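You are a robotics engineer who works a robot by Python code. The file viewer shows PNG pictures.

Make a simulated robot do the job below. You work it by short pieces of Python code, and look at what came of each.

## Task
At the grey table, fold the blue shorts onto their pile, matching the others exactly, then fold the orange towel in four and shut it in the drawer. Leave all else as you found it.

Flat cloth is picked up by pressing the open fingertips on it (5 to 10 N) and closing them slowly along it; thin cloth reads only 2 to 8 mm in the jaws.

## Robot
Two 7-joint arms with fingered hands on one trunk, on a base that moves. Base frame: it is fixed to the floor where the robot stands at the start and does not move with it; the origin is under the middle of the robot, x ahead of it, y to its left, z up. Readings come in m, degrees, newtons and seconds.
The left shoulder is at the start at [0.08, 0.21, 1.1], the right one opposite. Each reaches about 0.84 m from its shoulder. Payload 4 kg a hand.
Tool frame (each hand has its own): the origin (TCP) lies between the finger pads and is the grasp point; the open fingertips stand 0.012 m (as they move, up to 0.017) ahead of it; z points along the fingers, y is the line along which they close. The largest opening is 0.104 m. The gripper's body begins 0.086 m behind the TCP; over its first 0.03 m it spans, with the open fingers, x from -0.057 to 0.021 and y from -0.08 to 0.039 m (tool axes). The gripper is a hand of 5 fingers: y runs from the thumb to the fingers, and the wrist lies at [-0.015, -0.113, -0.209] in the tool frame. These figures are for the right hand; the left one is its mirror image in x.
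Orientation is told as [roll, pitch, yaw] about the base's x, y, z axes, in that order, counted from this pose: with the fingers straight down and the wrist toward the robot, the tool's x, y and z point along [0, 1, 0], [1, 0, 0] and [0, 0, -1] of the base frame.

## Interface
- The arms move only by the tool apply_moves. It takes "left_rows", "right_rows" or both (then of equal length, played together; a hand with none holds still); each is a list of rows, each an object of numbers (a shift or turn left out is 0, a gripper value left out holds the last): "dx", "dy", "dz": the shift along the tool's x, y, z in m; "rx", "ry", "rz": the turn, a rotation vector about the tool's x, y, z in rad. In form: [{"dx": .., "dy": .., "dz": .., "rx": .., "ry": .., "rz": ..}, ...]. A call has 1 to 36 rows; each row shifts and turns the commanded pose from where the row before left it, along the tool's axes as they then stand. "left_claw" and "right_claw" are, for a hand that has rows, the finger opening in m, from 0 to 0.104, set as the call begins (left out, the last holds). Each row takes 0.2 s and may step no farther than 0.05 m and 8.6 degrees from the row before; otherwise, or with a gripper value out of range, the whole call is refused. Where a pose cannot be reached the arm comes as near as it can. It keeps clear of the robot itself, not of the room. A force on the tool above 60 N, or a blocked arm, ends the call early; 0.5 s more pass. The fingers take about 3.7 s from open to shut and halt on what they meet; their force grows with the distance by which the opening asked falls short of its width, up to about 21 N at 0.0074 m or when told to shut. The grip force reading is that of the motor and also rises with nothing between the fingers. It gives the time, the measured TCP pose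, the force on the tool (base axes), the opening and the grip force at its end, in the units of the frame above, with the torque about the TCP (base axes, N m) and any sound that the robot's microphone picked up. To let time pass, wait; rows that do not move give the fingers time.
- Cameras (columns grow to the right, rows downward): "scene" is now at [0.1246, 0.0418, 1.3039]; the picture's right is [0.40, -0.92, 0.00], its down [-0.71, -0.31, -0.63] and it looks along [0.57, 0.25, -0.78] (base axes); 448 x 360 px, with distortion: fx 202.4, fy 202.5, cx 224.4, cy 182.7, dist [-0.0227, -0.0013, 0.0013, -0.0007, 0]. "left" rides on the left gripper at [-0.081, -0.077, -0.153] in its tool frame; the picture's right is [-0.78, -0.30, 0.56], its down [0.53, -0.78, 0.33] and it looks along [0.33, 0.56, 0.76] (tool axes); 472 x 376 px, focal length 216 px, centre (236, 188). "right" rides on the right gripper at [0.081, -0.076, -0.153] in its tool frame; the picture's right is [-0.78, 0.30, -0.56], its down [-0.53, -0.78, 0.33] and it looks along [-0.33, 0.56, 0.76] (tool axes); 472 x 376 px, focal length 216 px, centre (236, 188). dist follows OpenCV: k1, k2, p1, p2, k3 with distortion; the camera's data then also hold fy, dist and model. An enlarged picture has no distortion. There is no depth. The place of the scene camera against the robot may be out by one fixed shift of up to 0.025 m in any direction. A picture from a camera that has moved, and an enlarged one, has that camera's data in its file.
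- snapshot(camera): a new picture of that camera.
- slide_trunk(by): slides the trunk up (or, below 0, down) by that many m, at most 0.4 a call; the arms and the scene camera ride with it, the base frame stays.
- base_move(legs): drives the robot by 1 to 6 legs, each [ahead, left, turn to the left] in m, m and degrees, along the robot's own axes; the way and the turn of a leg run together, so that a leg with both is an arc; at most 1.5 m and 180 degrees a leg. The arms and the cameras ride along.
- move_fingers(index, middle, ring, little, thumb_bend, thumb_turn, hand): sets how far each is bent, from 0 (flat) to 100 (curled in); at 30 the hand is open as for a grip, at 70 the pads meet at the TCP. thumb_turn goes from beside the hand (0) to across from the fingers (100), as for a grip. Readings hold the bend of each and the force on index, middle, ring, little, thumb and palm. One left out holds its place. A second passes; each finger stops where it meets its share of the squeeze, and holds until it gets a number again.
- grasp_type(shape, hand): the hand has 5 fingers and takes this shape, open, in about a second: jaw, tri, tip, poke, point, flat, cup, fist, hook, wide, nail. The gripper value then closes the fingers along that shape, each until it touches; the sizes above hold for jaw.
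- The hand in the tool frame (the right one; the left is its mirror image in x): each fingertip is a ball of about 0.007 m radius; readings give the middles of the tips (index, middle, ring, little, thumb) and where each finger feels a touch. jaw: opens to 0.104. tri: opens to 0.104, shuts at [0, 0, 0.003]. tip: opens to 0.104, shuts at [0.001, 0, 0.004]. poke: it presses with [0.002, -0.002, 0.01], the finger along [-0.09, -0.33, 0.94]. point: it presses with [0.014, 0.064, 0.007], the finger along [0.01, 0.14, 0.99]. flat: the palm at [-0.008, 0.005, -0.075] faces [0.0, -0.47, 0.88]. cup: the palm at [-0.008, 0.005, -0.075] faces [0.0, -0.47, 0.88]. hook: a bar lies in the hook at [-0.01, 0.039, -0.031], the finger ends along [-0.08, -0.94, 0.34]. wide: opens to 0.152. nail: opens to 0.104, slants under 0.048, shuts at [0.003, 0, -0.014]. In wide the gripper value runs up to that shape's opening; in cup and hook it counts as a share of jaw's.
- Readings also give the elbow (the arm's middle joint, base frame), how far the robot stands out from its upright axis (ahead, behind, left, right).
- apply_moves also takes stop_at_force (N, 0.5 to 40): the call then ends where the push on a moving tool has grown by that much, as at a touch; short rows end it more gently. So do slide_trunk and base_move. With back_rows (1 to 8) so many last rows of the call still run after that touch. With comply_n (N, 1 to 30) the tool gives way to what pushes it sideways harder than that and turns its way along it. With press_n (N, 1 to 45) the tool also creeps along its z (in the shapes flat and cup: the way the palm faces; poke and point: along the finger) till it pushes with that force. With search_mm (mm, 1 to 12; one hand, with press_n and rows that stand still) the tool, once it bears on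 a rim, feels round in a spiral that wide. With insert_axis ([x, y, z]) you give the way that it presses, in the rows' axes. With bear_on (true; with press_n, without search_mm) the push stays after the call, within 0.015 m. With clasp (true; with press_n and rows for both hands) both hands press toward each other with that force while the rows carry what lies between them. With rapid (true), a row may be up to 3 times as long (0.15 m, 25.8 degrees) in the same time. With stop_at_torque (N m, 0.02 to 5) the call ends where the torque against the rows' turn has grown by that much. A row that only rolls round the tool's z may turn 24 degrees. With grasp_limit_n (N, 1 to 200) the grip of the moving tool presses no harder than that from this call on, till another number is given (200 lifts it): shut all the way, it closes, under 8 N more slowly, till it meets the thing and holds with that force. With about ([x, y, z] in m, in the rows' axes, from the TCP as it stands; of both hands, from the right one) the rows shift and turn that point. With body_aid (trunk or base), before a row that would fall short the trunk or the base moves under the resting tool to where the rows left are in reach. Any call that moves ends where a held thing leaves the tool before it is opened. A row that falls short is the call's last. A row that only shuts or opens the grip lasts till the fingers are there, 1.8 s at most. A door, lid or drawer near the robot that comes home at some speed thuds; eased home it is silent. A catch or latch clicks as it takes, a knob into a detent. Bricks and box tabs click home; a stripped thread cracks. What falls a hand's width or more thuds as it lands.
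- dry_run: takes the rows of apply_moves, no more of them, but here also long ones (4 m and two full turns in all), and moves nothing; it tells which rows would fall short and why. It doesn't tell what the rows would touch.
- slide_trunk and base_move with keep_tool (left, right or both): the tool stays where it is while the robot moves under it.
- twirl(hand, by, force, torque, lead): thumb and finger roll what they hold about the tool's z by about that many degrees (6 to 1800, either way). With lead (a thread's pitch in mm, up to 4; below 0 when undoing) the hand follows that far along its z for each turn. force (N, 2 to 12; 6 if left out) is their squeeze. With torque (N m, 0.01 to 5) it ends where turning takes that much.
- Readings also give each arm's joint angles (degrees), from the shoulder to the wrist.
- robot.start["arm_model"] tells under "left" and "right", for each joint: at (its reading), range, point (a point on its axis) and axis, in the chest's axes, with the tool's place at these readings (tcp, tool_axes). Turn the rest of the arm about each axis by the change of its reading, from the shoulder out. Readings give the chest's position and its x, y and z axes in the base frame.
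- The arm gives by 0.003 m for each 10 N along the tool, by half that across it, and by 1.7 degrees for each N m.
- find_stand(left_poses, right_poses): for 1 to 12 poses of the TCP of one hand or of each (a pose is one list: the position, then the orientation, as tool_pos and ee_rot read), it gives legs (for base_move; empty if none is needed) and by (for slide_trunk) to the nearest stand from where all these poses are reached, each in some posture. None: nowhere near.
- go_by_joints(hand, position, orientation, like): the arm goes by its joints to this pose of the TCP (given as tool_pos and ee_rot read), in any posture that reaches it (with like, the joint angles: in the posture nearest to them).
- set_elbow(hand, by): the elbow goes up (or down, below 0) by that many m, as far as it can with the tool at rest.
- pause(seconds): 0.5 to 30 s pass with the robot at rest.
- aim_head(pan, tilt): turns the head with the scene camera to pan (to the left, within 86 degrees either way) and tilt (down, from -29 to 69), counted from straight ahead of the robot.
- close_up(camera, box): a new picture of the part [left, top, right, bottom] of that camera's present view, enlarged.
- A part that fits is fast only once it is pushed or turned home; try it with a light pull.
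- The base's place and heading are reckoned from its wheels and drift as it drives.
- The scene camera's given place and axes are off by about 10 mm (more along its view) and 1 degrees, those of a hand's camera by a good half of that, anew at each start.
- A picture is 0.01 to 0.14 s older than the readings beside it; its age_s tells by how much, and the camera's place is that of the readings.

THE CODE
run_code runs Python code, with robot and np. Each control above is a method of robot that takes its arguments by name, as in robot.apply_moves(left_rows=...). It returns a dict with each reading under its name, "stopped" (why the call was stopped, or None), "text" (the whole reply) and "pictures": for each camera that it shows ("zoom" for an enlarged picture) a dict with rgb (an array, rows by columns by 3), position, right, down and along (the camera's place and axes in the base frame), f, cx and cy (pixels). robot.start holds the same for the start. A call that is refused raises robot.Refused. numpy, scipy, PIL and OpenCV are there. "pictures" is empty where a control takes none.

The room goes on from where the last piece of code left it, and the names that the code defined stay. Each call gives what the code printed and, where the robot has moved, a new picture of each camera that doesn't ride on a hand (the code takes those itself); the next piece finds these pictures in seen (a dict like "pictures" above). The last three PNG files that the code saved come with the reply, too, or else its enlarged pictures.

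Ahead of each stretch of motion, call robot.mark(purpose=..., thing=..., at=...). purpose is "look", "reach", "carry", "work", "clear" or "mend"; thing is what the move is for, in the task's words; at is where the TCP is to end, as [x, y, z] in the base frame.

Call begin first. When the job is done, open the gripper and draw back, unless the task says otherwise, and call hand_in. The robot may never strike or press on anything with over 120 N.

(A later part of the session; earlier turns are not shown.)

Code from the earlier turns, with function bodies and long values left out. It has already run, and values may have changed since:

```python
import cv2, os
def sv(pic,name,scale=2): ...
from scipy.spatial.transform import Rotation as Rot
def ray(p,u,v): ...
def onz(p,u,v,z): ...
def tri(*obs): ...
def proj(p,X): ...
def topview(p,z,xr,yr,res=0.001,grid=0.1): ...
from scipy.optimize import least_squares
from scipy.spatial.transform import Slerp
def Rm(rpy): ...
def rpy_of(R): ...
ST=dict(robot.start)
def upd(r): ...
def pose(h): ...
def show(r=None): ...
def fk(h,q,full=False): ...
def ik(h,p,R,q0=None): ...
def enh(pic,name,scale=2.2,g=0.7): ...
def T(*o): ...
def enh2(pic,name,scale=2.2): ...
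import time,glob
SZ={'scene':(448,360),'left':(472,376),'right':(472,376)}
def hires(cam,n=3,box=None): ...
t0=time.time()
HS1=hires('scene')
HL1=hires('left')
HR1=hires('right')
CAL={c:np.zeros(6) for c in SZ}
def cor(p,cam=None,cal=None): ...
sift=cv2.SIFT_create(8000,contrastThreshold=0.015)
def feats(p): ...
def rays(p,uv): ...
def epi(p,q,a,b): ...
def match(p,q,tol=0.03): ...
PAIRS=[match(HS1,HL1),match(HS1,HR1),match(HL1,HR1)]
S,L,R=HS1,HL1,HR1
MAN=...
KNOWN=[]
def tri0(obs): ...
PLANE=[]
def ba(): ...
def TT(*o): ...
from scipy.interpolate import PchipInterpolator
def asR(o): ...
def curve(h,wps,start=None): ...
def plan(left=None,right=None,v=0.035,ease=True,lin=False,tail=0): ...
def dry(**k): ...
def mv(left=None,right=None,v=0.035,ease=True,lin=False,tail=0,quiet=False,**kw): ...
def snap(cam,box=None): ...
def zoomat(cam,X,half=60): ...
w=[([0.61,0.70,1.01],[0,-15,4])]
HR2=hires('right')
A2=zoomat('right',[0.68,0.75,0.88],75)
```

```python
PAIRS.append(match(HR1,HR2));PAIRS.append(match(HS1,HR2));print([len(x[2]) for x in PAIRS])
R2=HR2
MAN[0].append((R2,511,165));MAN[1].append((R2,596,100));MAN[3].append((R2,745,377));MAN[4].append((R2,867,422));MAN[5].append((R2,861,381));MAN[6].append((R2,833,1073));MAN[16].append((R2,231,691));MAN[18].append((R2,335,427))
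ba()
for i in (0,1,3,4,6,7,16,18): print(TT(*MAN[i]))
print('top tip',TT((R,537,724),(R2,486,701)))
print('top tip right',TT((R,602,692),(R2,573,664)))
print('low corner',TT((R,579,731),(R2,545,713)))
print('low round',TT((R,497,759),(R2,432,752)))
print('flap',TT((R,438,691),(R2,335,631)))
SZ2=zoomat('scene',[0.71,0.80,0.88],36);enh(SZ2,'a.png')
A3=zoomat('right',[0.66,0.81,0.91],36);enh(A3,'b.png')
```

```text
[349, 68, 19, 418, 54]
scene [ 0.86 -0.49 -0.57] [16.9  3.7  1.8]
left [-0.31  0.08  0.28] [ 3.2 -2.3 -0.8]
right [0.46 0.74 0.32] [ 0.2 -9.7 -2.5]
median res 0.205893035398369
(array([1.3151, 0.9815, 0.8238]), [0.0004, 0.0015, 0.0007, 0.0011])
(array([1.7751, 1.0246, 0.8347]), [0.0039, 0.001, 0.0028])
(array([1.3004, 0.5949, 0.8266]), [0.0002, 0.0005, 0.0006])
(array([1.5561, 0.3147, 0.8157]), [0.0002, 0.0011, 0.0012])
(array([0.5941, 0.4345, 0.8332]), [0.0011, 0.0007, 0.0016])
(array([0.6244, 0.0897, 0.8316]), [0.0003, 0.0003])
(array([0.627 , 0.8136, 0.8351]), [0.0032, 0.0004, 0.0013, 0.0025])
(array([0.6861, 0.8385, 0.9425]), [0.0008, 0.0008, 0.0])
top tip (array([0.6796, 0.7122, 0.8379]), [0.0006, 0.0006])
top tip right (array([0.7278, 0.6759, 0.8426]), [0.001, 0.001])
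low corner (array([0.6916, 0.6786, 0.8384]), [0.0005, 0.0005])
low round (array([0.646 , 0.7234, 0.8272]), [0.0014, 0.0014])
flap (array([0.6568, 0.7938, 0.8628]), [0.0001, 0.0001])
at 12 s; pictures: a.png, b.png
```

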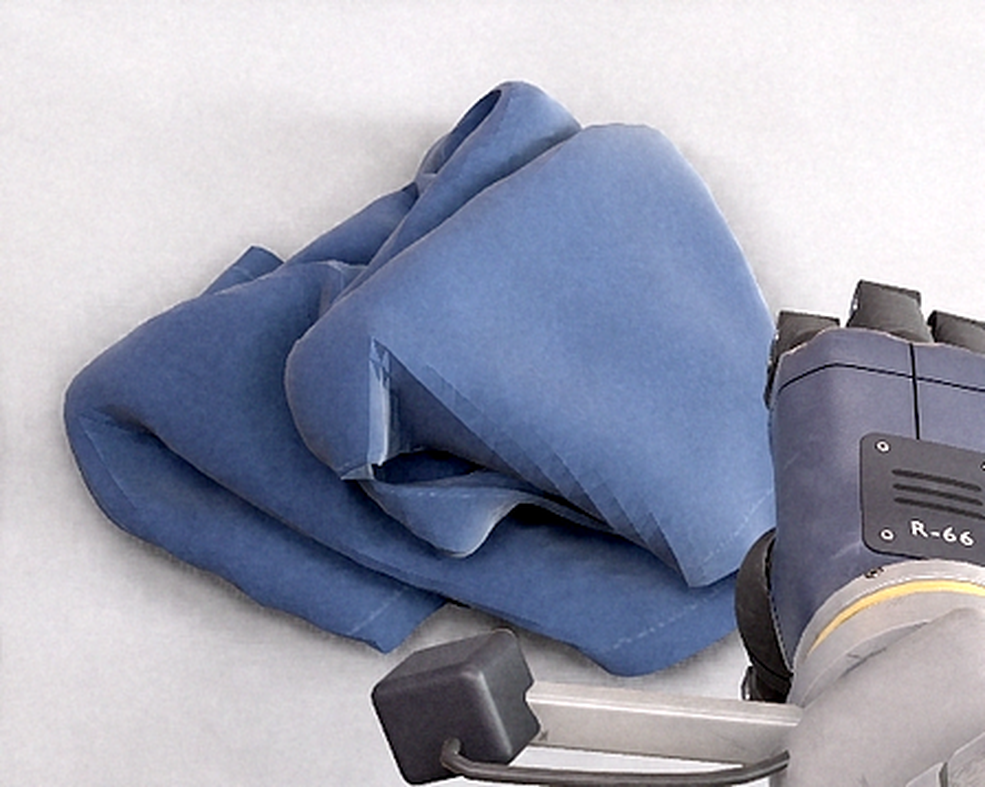

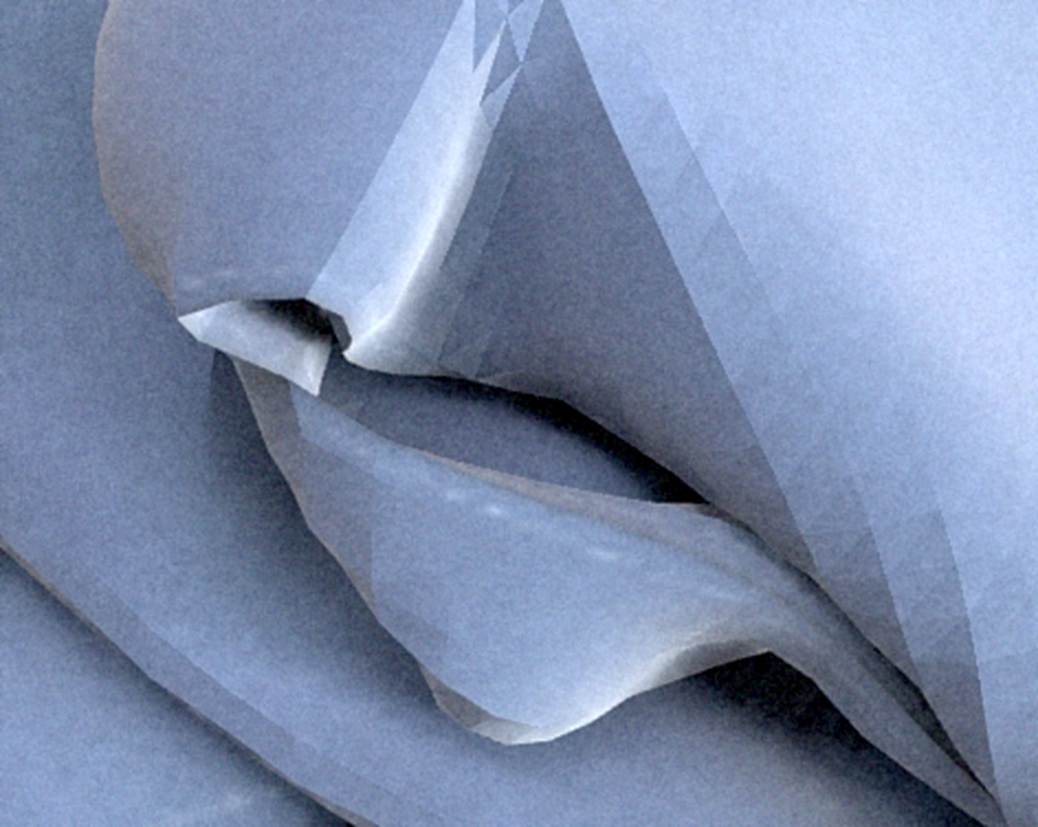

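```python
w=[([0.635,0.82,0.985],[0,-28,4]),([0.672,0.836,0.916],[0,-30,4])]
dry(right=w)
robot.mark(purpose='reach',thing='blue shorts',at=w[-1][0])
mv(right=w,right_claw=0.085,v=0.03)
A=snap('right');sv(A,'a.png')
def grip(h,wd,n=1,**kw):
    hs=('left','right') if h=='both' else (h,)
    a={}
    for x in hs: a[x+'_rows']=[{'dx':0.}]*n;a[x+'_claw']=wd
    r=upd(robot.apply_moves(**a,**kw));return r
r=grip('right',0.0,6);print(r['text'])
B=snap('right');sv(B,'b.png')
```

```text
8 every row is in reach
right fingertips at the last pose, as now bent (base frame): [[0.71, 0.845, 0.934], [0.711, 0.828, 0.934], [0.711, 0.812, 0.938], [0.706, 0.796, 0.949], [0.637, 0.834, 0.892]]
stopped: None t 14.6
left [0.4974, 1.0974, 1.1274] [-0.1, 0.1, 3.9] F [1.2, 0.8, -0.8] w 0.1037 g 0.1 q [97.1, 16.4, -60.7, 136.3, 35.1, -106.3, -11.6] el [0.222, 1.047, 1.09]
right [0.672, 0.8361, 0.916] [0.0, -29.9, 4.0] F [-1.1, 2.7, 1.6] w 0.0831 g 0.1 q [-82.8, 7.9, 39.5, 72.5, -73.5, -43.9, 82.3] el [0.271, 0.584, 1.081]
base [0.1867, 0.7623, 3.9] chest [0.1895, 0.7627, 1.38]
t: 19.1
left_tool_pos: [0.4974, 1.0974, 1.1273]
left_ee_rot: [-0.1, 0.1, 3.9]
left_contact_force: [1.1, 0.6, -0.9]
left_mean force: [1.16, 0.68, -0.75]
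left_ft_torque: [-0.07, 0.05, 0.11]
left_width: 0.1037
left_finger_force: 0.0
left_shape: jaw
left_bend: [30.0, 30.0, 30.0, 30.0, 30.0, 97.0]
left_finger forces: [0.0, 0.1, 0.1, 0.0, 0.1, 0.1]
left_fingertips: [[-0.0055, 0.058, 0.0029], [0.0107, 0.0584, 0.0037], [0.0279, 0.0606, -0.0005], [0.0426, 0.0576, -0.0192], [-0.0002, -0.0583, 0.0024]]
left_joint angles: [97.0, 16.4, -60.7, 136.3, 35.1, -106.3, -11.6]
left_elbow: [0.222, 1.047, 1.09]
right_tool_pos: [0.672, 0.8366, 0.9156]
right_ee_rot: [0.1, -29.9, 4.0]
right_contact_force: [-1.0, 2.5, 1.7]
right_mean force: [-1.09, 2.6, 1.82]
right_ft_torque: [-0.24, 0.09, -0.32]
right_width: 0.0
right_finger_force: 21.0
right_shape: jaw
right_bend: [70.0, 71.0, 71.0, 46.0, 66.0, 100.0]
right_finger forces: [0.0, 0.0, 0.0, 0.0, 0.1, 0.0]
right_fingertips: [[0.0069, 0.0018, 0.0034], [-0.0116, 0.0035, 0.0052], [-0.027, 0.0, 0.0013], [-0.0424, 0.0399, -0.0119], [-0.0007, -0.0141, 0.003]]
right_joint angles: [-82.8, 8.0, 39.5, 72.4, -73.7, -43.8, 82.5]
right_elbow: [0.271, 0.584, 1.081]
right joints allow a turn about the tool's z of: [130.0, -30.0]
trunk travel left (down, up): [-0.755, 0.085]
robot x, y, heading: [0.1867, 0.7623, 3.9]
stands out: [0.53, 0.27, 0.38, 0.28]
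chest position: [0.1895, 0.7626, 1.38]
chest axes: [[0.9976, 0.0686, -0.0014], [-0.0686, 0.9976, -0.0008], [0.0013, 0.0009, 1.0]]
head pan, tilt: [12.0, 55.1]
at 19 s; pictures: scene, a.png, b.png
```

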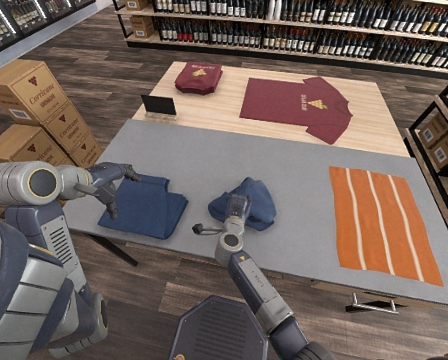

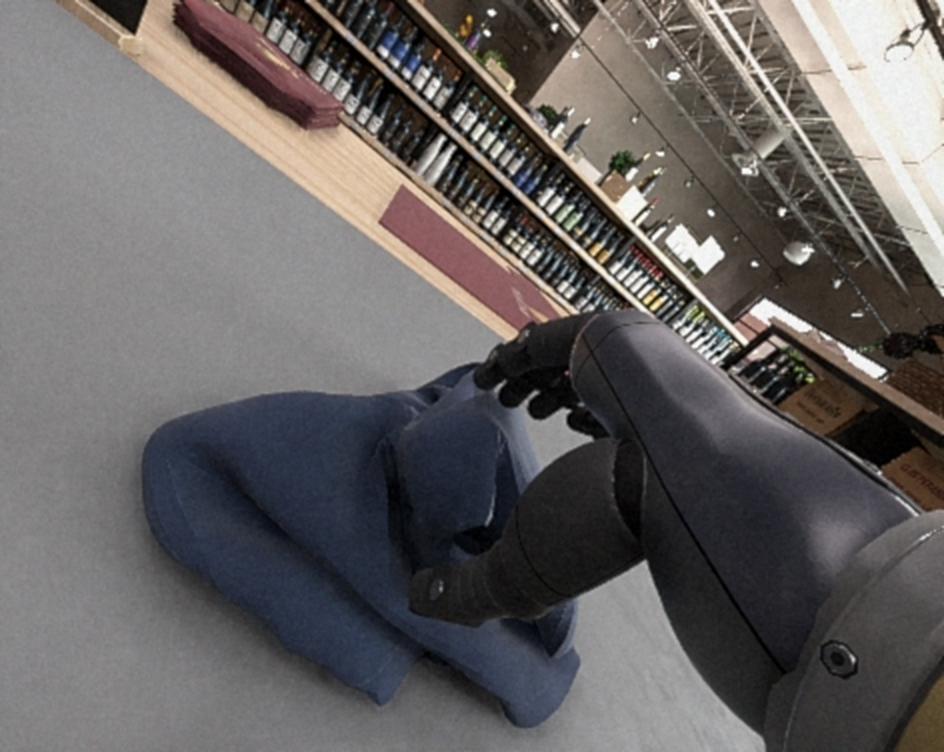

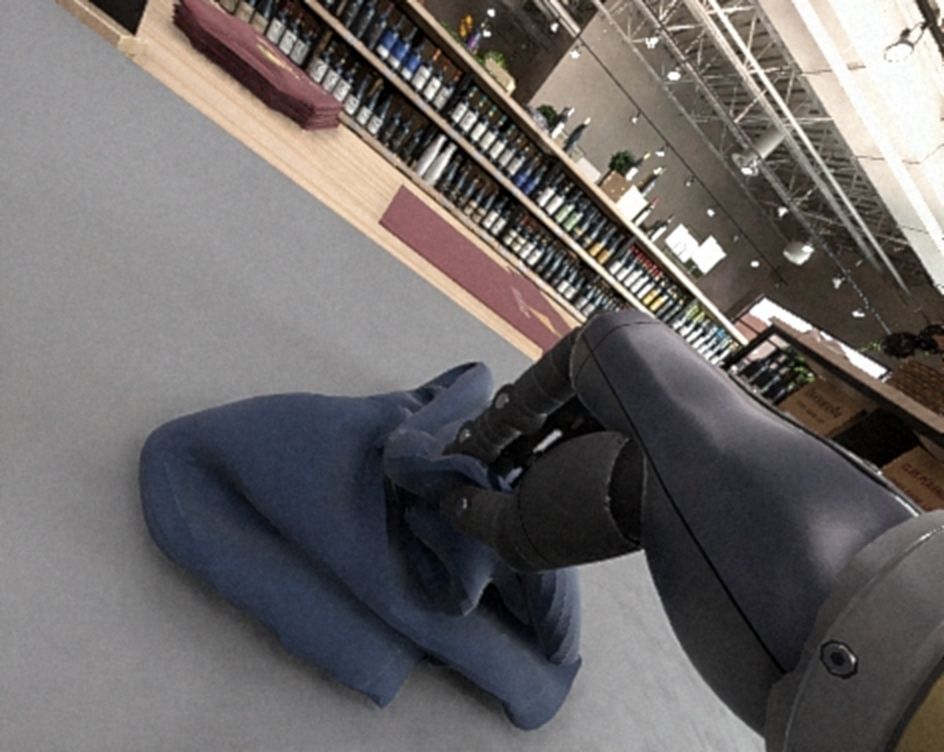

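```python
w=[([0.69,0.82,1.08],[0,-38,6]),([0.74,0.76,1.50],[0,-80,20])]
dry(right=w)
robot.mark(purpose='work',thing='blue shorts',at=w[-1][0])
mv(right=w,v=0.035,tail=3)
A=snap('right');sv(A,'a.png');B=snap('left');sv(B,'b.png')
```

```text
19 every row is in reach
right fingertips at the last pose, as now bent (base frame): [[0.739, 0.768, 1.502], [0.747, 0.751, 1.503], [0.748, 0.735, 1.501], [0.747, 0.719, 1.542], [0.738, 0.759, 1.486]]
stopped: None t 23.9
left [0.4976, 1.0973, 1.1274] [-0.1, 0.1, 3.9] F [1.2, 1.2, -0.7] w 0.1037 g 0.1 q [97.2, 16.3, -60.7, 136.4, 35.1, -106.3, -11.7] el [0.221, 1.047, 1.089]
right [0.7383, 0.7603, 1.501] [-0.6, -80.1, 20.6] F [-0.7, 1.7, -2.8] w 0.0 g 21.0 q [-39.8, 43.2, 22.8, 118.1, 1.9, -41.0, -18.2] el [0.415, 0.696, 1.149]
base [0.1867, 0.7623, 3.9] chest [0.1903, 0.7626, 1.38]
at 24 s; pictures: scene, a.png, b.png
```

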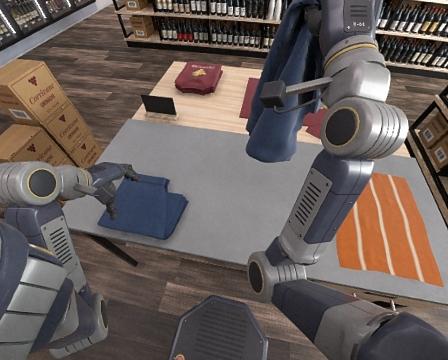

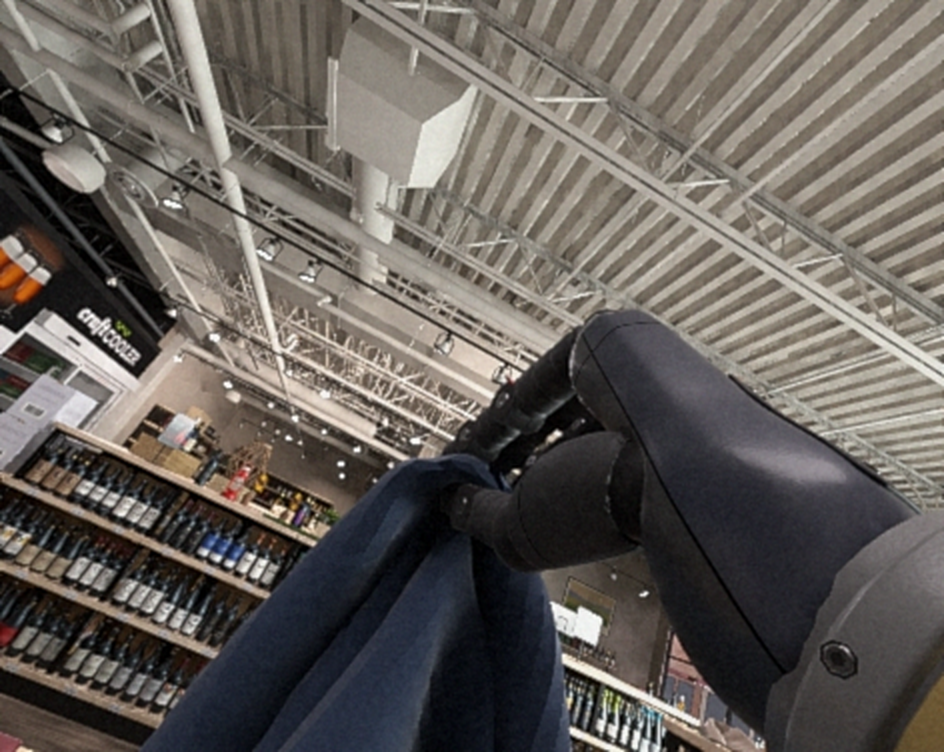

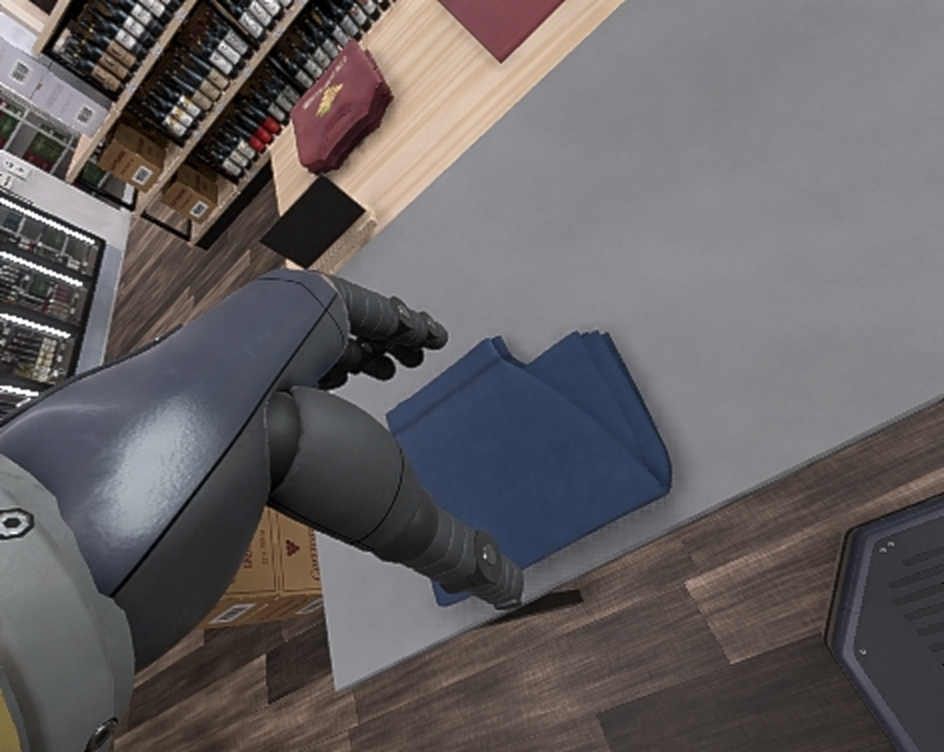

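```python
w=[([0.60,1.06,1.15],[0,-55,-35])]
r=dry(left=w)
robot.mark(purpose='reach',thing='blue shorts',at=w[-1][0])
mv(left=w,v=0.035,tail=2)
SA=snap('scene',[215,0,365,175]);enh(SA,'a.png')
HL2=hires('left');sv(HL2,'b.png',1)
```

```text
12 every row is in reach
left fingertips at the last pose, as now bent (base frame): [[0.625, 1.034, 1.196], [0.635, 1.047, 1.197], [0.643, 1.062, 1.2], [0.637, 1.085, 1.208], [0.573, 1.078, 1.101]]
stopped: None t 31.1
left [0.5986, 1.0587, 1.1501] [-0.2, -54.8, -34.9] F [1.0, 1.8, -1.4] w 0.1037 g 0.0 q [90.3, 3.7, -40.7, 102.6, 93.8, -87.6, -74.6] el [0.24, 0.9801, 1.08]
right [0.7382, 0.7607, 1.5008] [-0.6, -80.1, 20.6] F [-0.7, 1.8, -2.3] w 0.0 g 21.1 q [-40.0, 43.2, 22.8, 118.1, 1.7, -41.0, -18.1] el [0.415, 0.696, 1.149]
base [0.1867, 0.7623, 3.9] chest [0.1905, 0.7626, 1.3799]
at 31 s; pictures: scene, a.png, b.png
```

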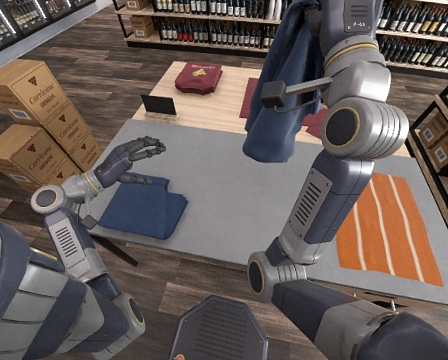

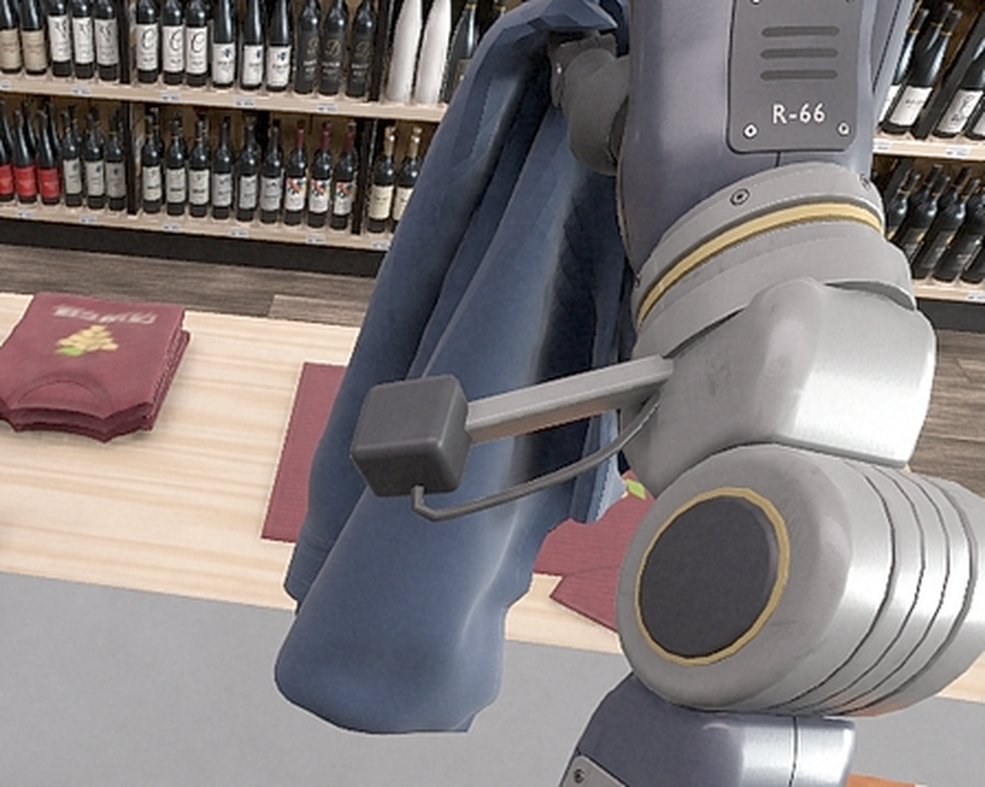

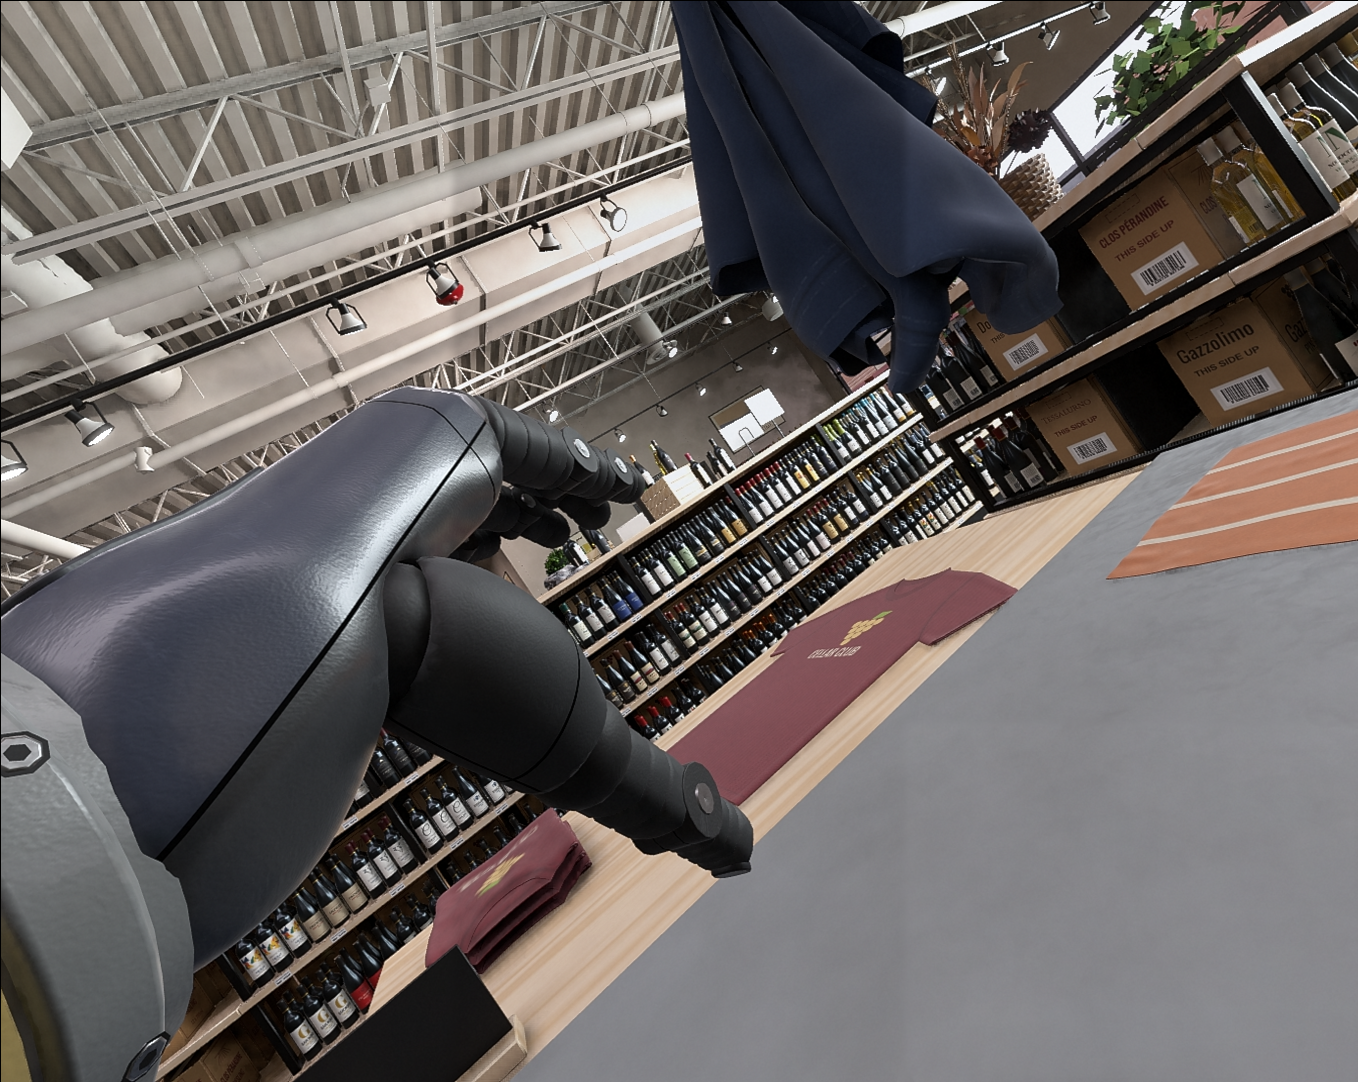

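```python
def level(p,X,f=1400,W=1000,H=1000):
    p=cor(p);a=np.array(X)-p['position'];a/=np.linalg.norm(a);r=np.cross(a,[0,0,1.]);r/=np.linalg.norm(r);d=np.cross(a,r)
    q=dict(position=p['position'],right=r,down=d,along=a,f=f,cx=W/2,cy=H/2)
    u,v=np.meshgrid(np.arange(W),np.arange(H));D=rays(q,np.stack([u.ravel(),v.ravel()],1))+q['position']
    uv=proj(p,D).astype(np.float32)
    q['rgb']=cv2.remap(np.ascontiguousarray(p['rgb']),uv[:,0].reshape(H,W),uv[:,1].reshape(H,W),cv2.INTER_CUBIC);return q
def bright(p,name,gain=None,scale=1):
    a=p['rgb'].astype(np.float32);m=(a[...,2]-a[...,0]>8)
    g=gain or 190/np.percentile(a[...,2][m],90)
    sv({'rgb':np.clip(a*g,0,255).astype(np.uint8)},name,scale)
HL3=hires('left',2,[225,0,385,150])
V3=level(HL3,[0.76,0.77,1.22],f=1150);bright(V3,'a.png')
HS3=hires('scene',2,[230,40,330,175]);bright(HS3,'b.png',scale=1.2)
```

```text
at 31 s; pictures: a.png, b.png
```

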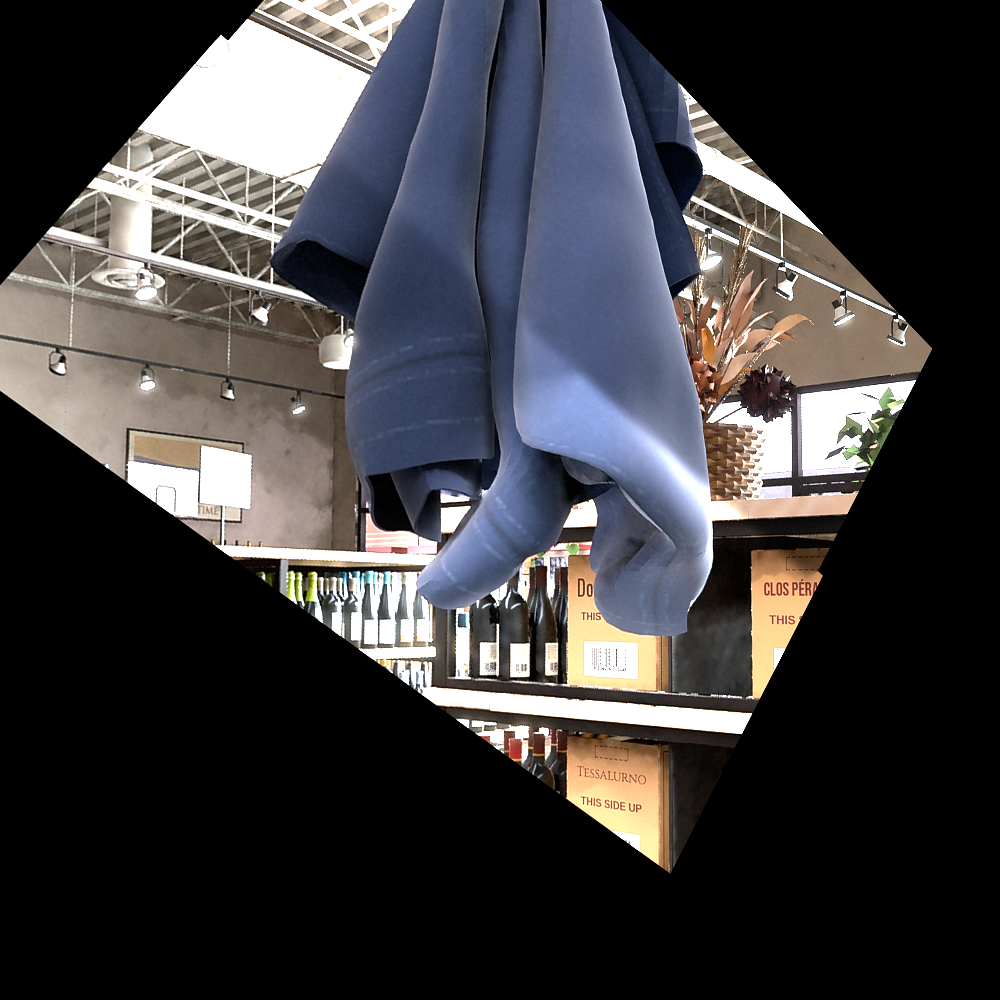

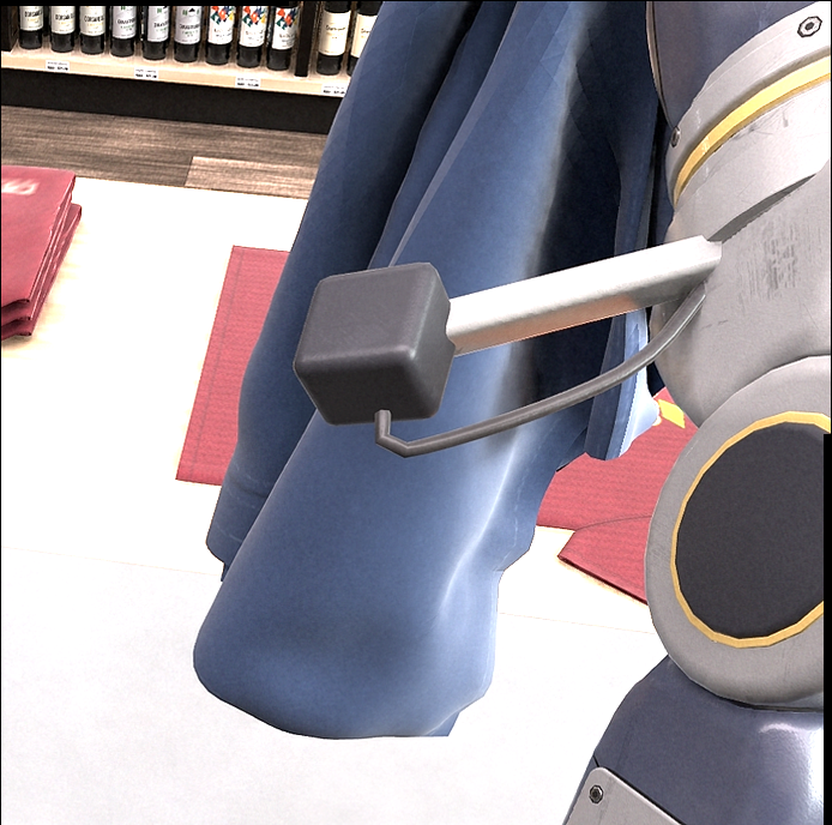

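```python
def epil(p,u,v,q,ds):
    o,d=ray(p,u,v);return [(round(s,2),(o+d*s).round(3),proj(q,o+d*s)[0].round(0)) for s in ds]
for uv in [(686,632),(430,595),(495,457),(358,476),(273,265)]:
    print(uv)
    for a in epil(V3,*uv,cor(HS3),np.arange(0.34,0.56,0.04)): print('  ',a[0],a[1],a[2]*1.2)
HL4=hires('left',2,[265,70,375,145])
V4=level(HL4,[0.76,0.77,1.21],f=2500,W=1100,H=800);bright(V4,'a.png')
```

```text
(686, 632)
   0.34 [0.624 0.82  1.169] [193.2 818.4]
   0.38 [0.649 0.789 1.168] [274.8 793.2]
   0.42 [0.674 0.758 1.167] [352.8 768. ]
   0.46 [0.699 0.727 1.166] [427.2 744. ]
   0.5 [0.724 0.695 1.166] [500.4 721.2]
   0.54 [0.749 0.664 1.165] [571.2 699.6]
(430, 595)
   0.34 [0.677 0.873 1.18 ] [111.6 692.4]
   0.38 [0.708 0.848 1.18 ] [180.  656.4]
   0.42 [0.739 0.823 1.181] [246.  622.8]
   0.46 [0.771 0.798 1.181] [308.4 590.4]
   0.5 [0.802 0.773 1.181] [368.4 559.2]
   0.54 [0.833 0.748 1.182] [426.  529.2]
(495, 457)
   0.34 [0.663 0.86  1.22 ] [132.  656.4]
   0.38 [0.692 0.834 1.226] [208.8 613.2]
   0.42 [0.722 0.807 1.231] [284.4 572.4]
   0.46 [0.751 0.781 1.236] [356.4 531.6]
   0.5 [0.781 0.754 1.241] [427.2 493.2]
   0.54 [0.81  0.728 1.246] [495.6 456. ]
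(358, 476)
   0.34 [0.688 0.891 1.214] [ 80.4 612. ]
   0.38 [0.721 0.868 1.219] [148.8 567.6]
   0.42 [0.753 0.846 1.224] [214.8 525.6]
   0.46 [0.786 0.823 1.228] [277.2 483.6]
   0.5 [0.818 0.8   1.233] [338.4 444. ]
   0.54 [0.851 0.777 1.237] [397.2 405.6]
(273, 265)
   0.34 [0.692 0.919 1.273] [ 18.  487.2]
   0.38 [0.725 0.899 1.284] [ 86.4 424.8]
   0.42 [0.758 0.88  1.296] [152.4 364.8]
   0.46 [0.791 0.86  1.307] [218.4 306. ]
   0.5 [0.824 0.841 1.319] [282.  248.4]
   0.54 [0.857 0.821 1.33 ] [344.4 192. ]
at 31 s; pictures: a.png
```

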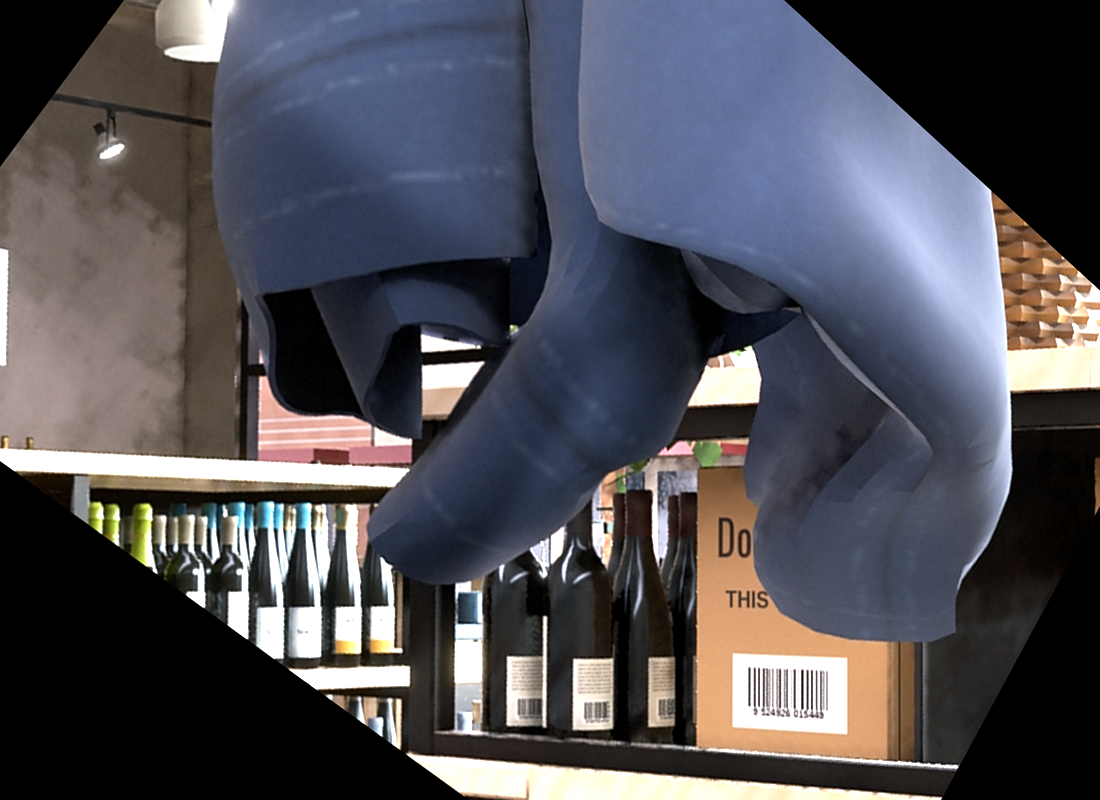

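```python
w=[([0.71,0.96,1.17],[0,-70,-68])]
r=dry(left=w)
robot.mark(purpose='reach',thing='blue shorts',at=w[-1][0])
mv(left=w,v=0.035,tail=2,left_claw=0.08)
print(proj(cor(snap('left')),[0.76,0.80,1.2]))
HL5=hires('left',2,[250,30,440,230])
V5=level(HL5,[0.76,0.79,1.22],f=1400,W=1100,H=900);bright(V5,'a.png')
```

```text
8 every row is in reach
left fingertips at the last pose, as now bent (base frame): [[0.713, 0.937, 1.224], [0.729, 0.942, 1.225], [0.744, 0.952, 1.227], [0.75, 0.975, 1.231], [0.704, 0.977, 1.115]]
stopped: None t 33.2
left [0.7101, 0.9601, 1.1718] [0.5, -70.1, -68.4] F [0.2, 2.4, -1.0] w 0.0789 g 0.1 q [46.9, 34.5, -40.4, 61.5, 128.8, -84.7, -92.9] el [0.342, 1.106, 1.124]
right [0.7377, 0.761, 1.501] [-0.6, -80.1, 20.6] F [-1.1, 1.7, -2.5] w 0.0 g 20.7 q [-40.0, 43.2, 22.8, 118.3, 1.6, -41.2, -18.1] el [0.415, 0.696, 1.149]
base [0.1867, 0.7623, 3.9] chest [0.1911, 0.7629, 1.3797]
[[276.695  195.6035]]
at 33 s; pictures: scene, a.png
```

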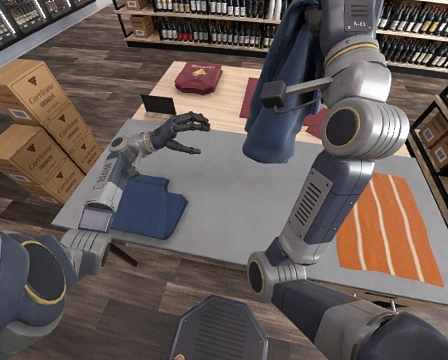

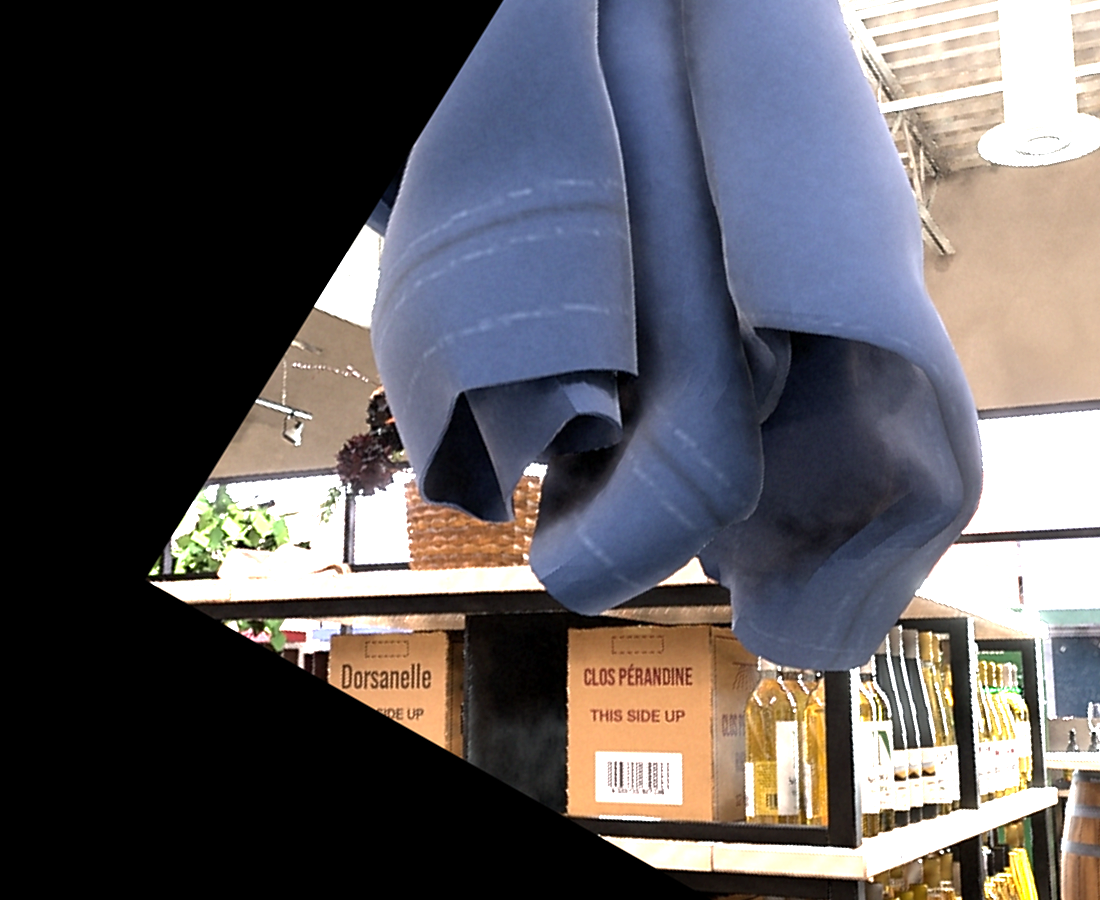

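```python
for n,a,b in [('edge corner',(535,255),(636,374)),('kink',(263,294),(462,391)),('back corner',(420,437),(513,521)),('stick low',(430,584),(590,613)),('stick tip',(368,530),(531,555)),('inner',(510,340),(622,440)),('stick stitch',(535,460),(675,510)),('stick knee',(640,455),(750,515)),('leg kink',(600,220),(755,328))]:
    print(n,tri((V4,*a),(V5,*b)))
HL6=hires('left',2,[250,150,330,240])
V6=level(HL6,[0.755,0.80,1.205],f=2800,W=1100,H=900);bright(V6,'a.png')
```

```text
edge corner (array([0.7261, 0.8045, 1.2318]), [0.0006, 0.0006])
kink (array([0.7467, 0.8457, 1.2229]), [0.0002, 0.0002])
back corner (array([0.7683, 0.7946, 1.2021]), [0.0003, 0.0003])
stick low (array([0.7254, 0.8274, 1.1751]), [0.0004, 0.0004])
stick tip (array([0.7372, 0.8318, 1.1859]), [0.0016, 0.0016])
inner (array([0.7286, 0.8075, 1.2165]), [0.0002, 0.0002])
stick stitch (array([0.7076, 0.821 , 1.1957]), [0.0006, 0.0006])
stick knee (array([0.6959, 0.8088, 1.1959]), [0.0001, 0.0001])
leg kink (array([0.6841, 0.8288, 1.2308]), [0.0005, 0.0005])
at 33 s; pictures: a.png
```

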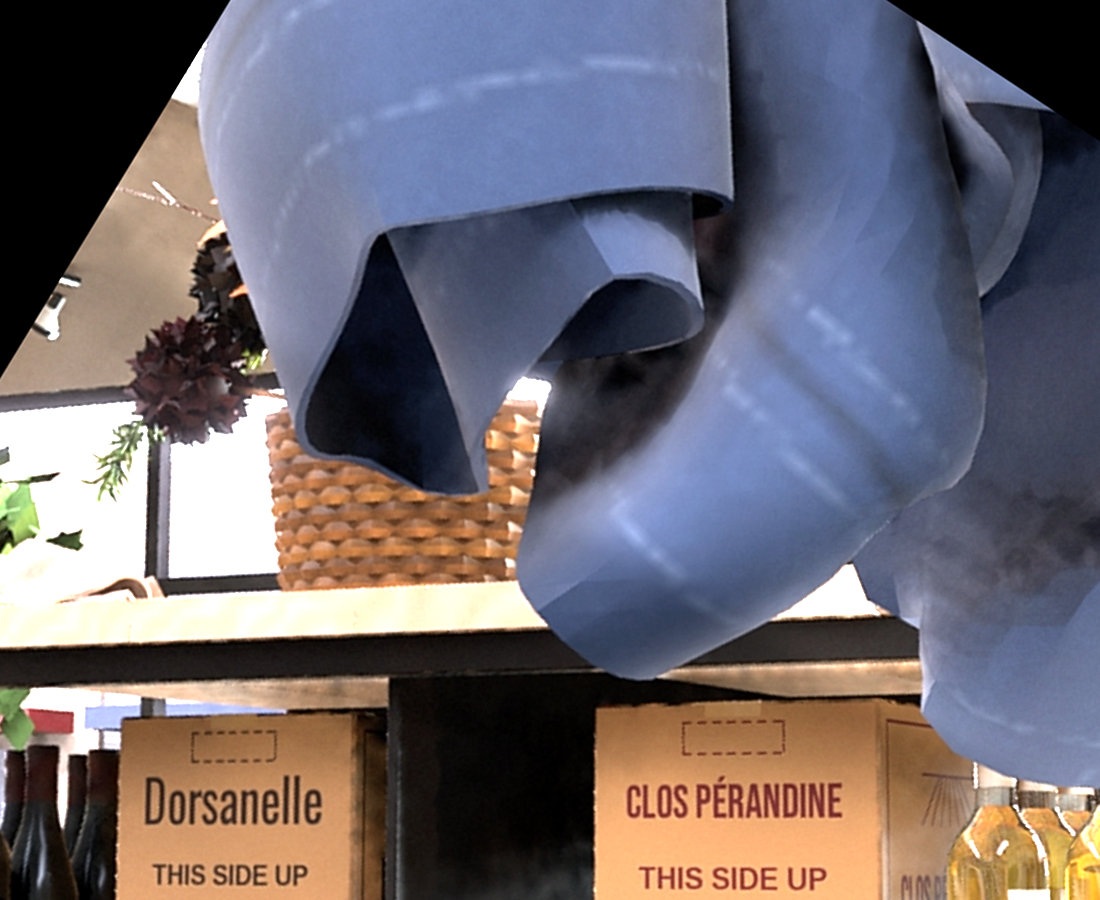

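```python
def Rzy(z,y):
    z=np.array(z,float);z/=np.linalg.norm(z);y=np.array(y,float);y-=z*(y@z);y/=np.linalg.norm(y);return np.stack([np.cross(y,z),y,z],1)
Rg=Rzy([-0.1,-1,0.12],[1,-0.1,0.1])
G=np.array([0.720,0.818,1.187])
w=[(G-Rg[:,2]*0.075,Rg),(G,Rg)]
r=dry(left=w)
```

```text
18 every row is in reach
left fingertips at the last pose, as now bent (base frame): [[0.765, 0.811, 1.197], [0.767, 0.809, 1.18], [0.77, 0.81, 1.164], [0.774, 0.823, 1.147], [0.672, 0.819, 1.182]]
at 33 s; pictures: scene
```

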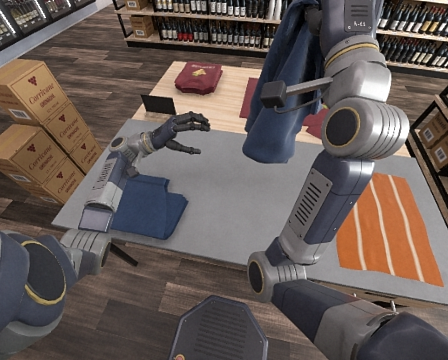

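```python
robot.mark(purpose='reach',thing='blue shorts',at=list(G))
mv(left=w,v=0.035,tail=1,left_claw=0.07)
A=snap('left',[140,110,340,300]);bright(A,'a.png',scale=2)
pp=cor(A);print(proj(pp,[[0.7254,0.8274,1.1751],[0.7076,0.821,1.1957],G])*2)
```

```text
stopped: None t 37.4
left [0.72, 0.8175, 1.1864] [-96.8, -5.6, -5.2] F [0.2, 5.0, -1.8] w 0.0696 g 0.1 q [43.9, 29.4, -60.5, 75.7, 126.1, -49.2, -6.8] el [0.333, 1.091, 1.114]
right [0.7382, 0.7604, 1.5008] [-0.5, -80.1, 20.5] F [-1.0, 2.0, -1.9] w 0.0 g 20.3 q [-40.0, 43.2, 22.8, 118.3, 1.6, -41.1, -18.1] el [0.415, 0.696, 1.149]
base [0.1867, 0.7623, 3.9] chest [0.1913, 0.7624, 1.3797]
[[364.4096 475.3713]
 [490.3289 500.7352]
 [438.3687 474.1275]]
at 38 s; pictures: scene, a.png
```

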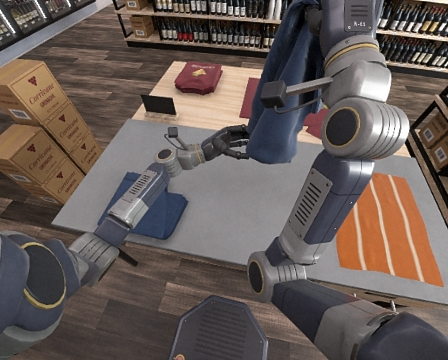

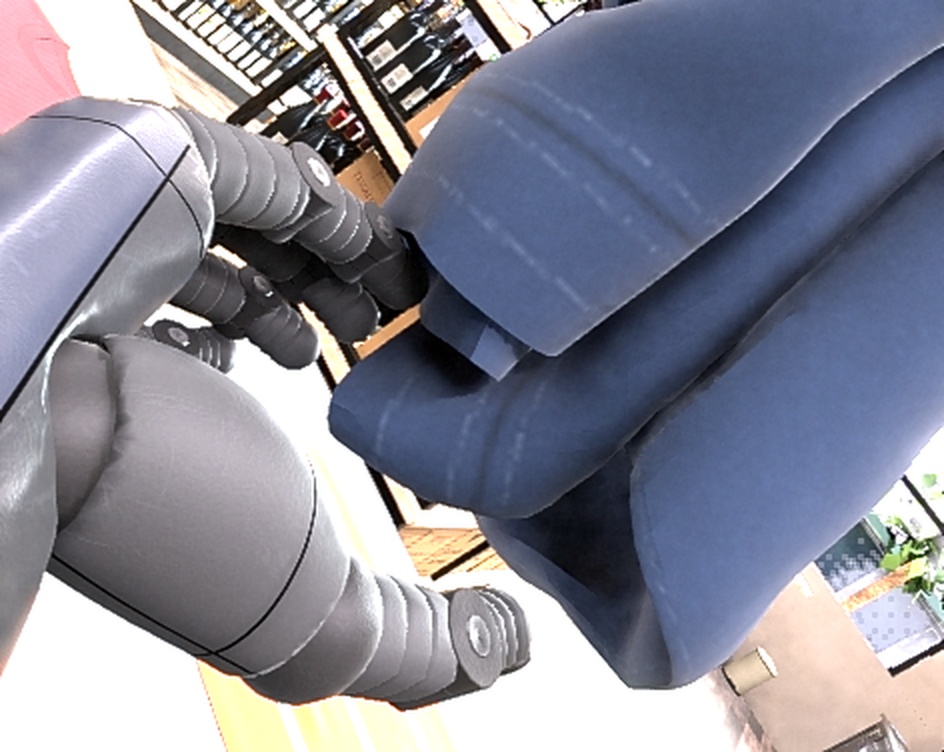

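```python
r=grip('left',0.0,3);show(r);print(ST['left_bend'],ST['left_fingertips'])
A=snap('left',[140,110,340,300]);bright(A,'a.png',scale=2)
```

```text
stopped: None t 42.3
left [0.7201, 0.818, 1.1863] [-96.8, -5.6, -5.2] F [0.4, 5.1, -1.6] w 0.0 g 20.6 q [43.9, 29.4, -60.5, 75.7, 126.1, -49.3, -6.8] el [0.333, 1.091, 1.114]
right [0.7382, 0.7606, 1.5008] [-0.5, -80.1, 20.5] F [-1.1, 2.1, -2.0] w 0.0 g 21.0 q [-40.0, 43.2, 22.8, 118.3, 1.7, -41.1, -18.1] el [0.415, 0.696, 1.149]
base [0.1867, 0.7623, 3.9] chest [0.1913, 0.7625, 1.3797]
[70.0, 71.0, 72.0, 72.0, 70.0, 100.0] [[-0.0068, 0.0011, 0.0045], [0.0113, 0.0027, 0.005], [0.0274, 0.0005, 0.001], [0.0416, 0.001, -0.0119], [0.0012, -0.0093, 0.004]]
at 42 s; pictures: scene, a.png
```

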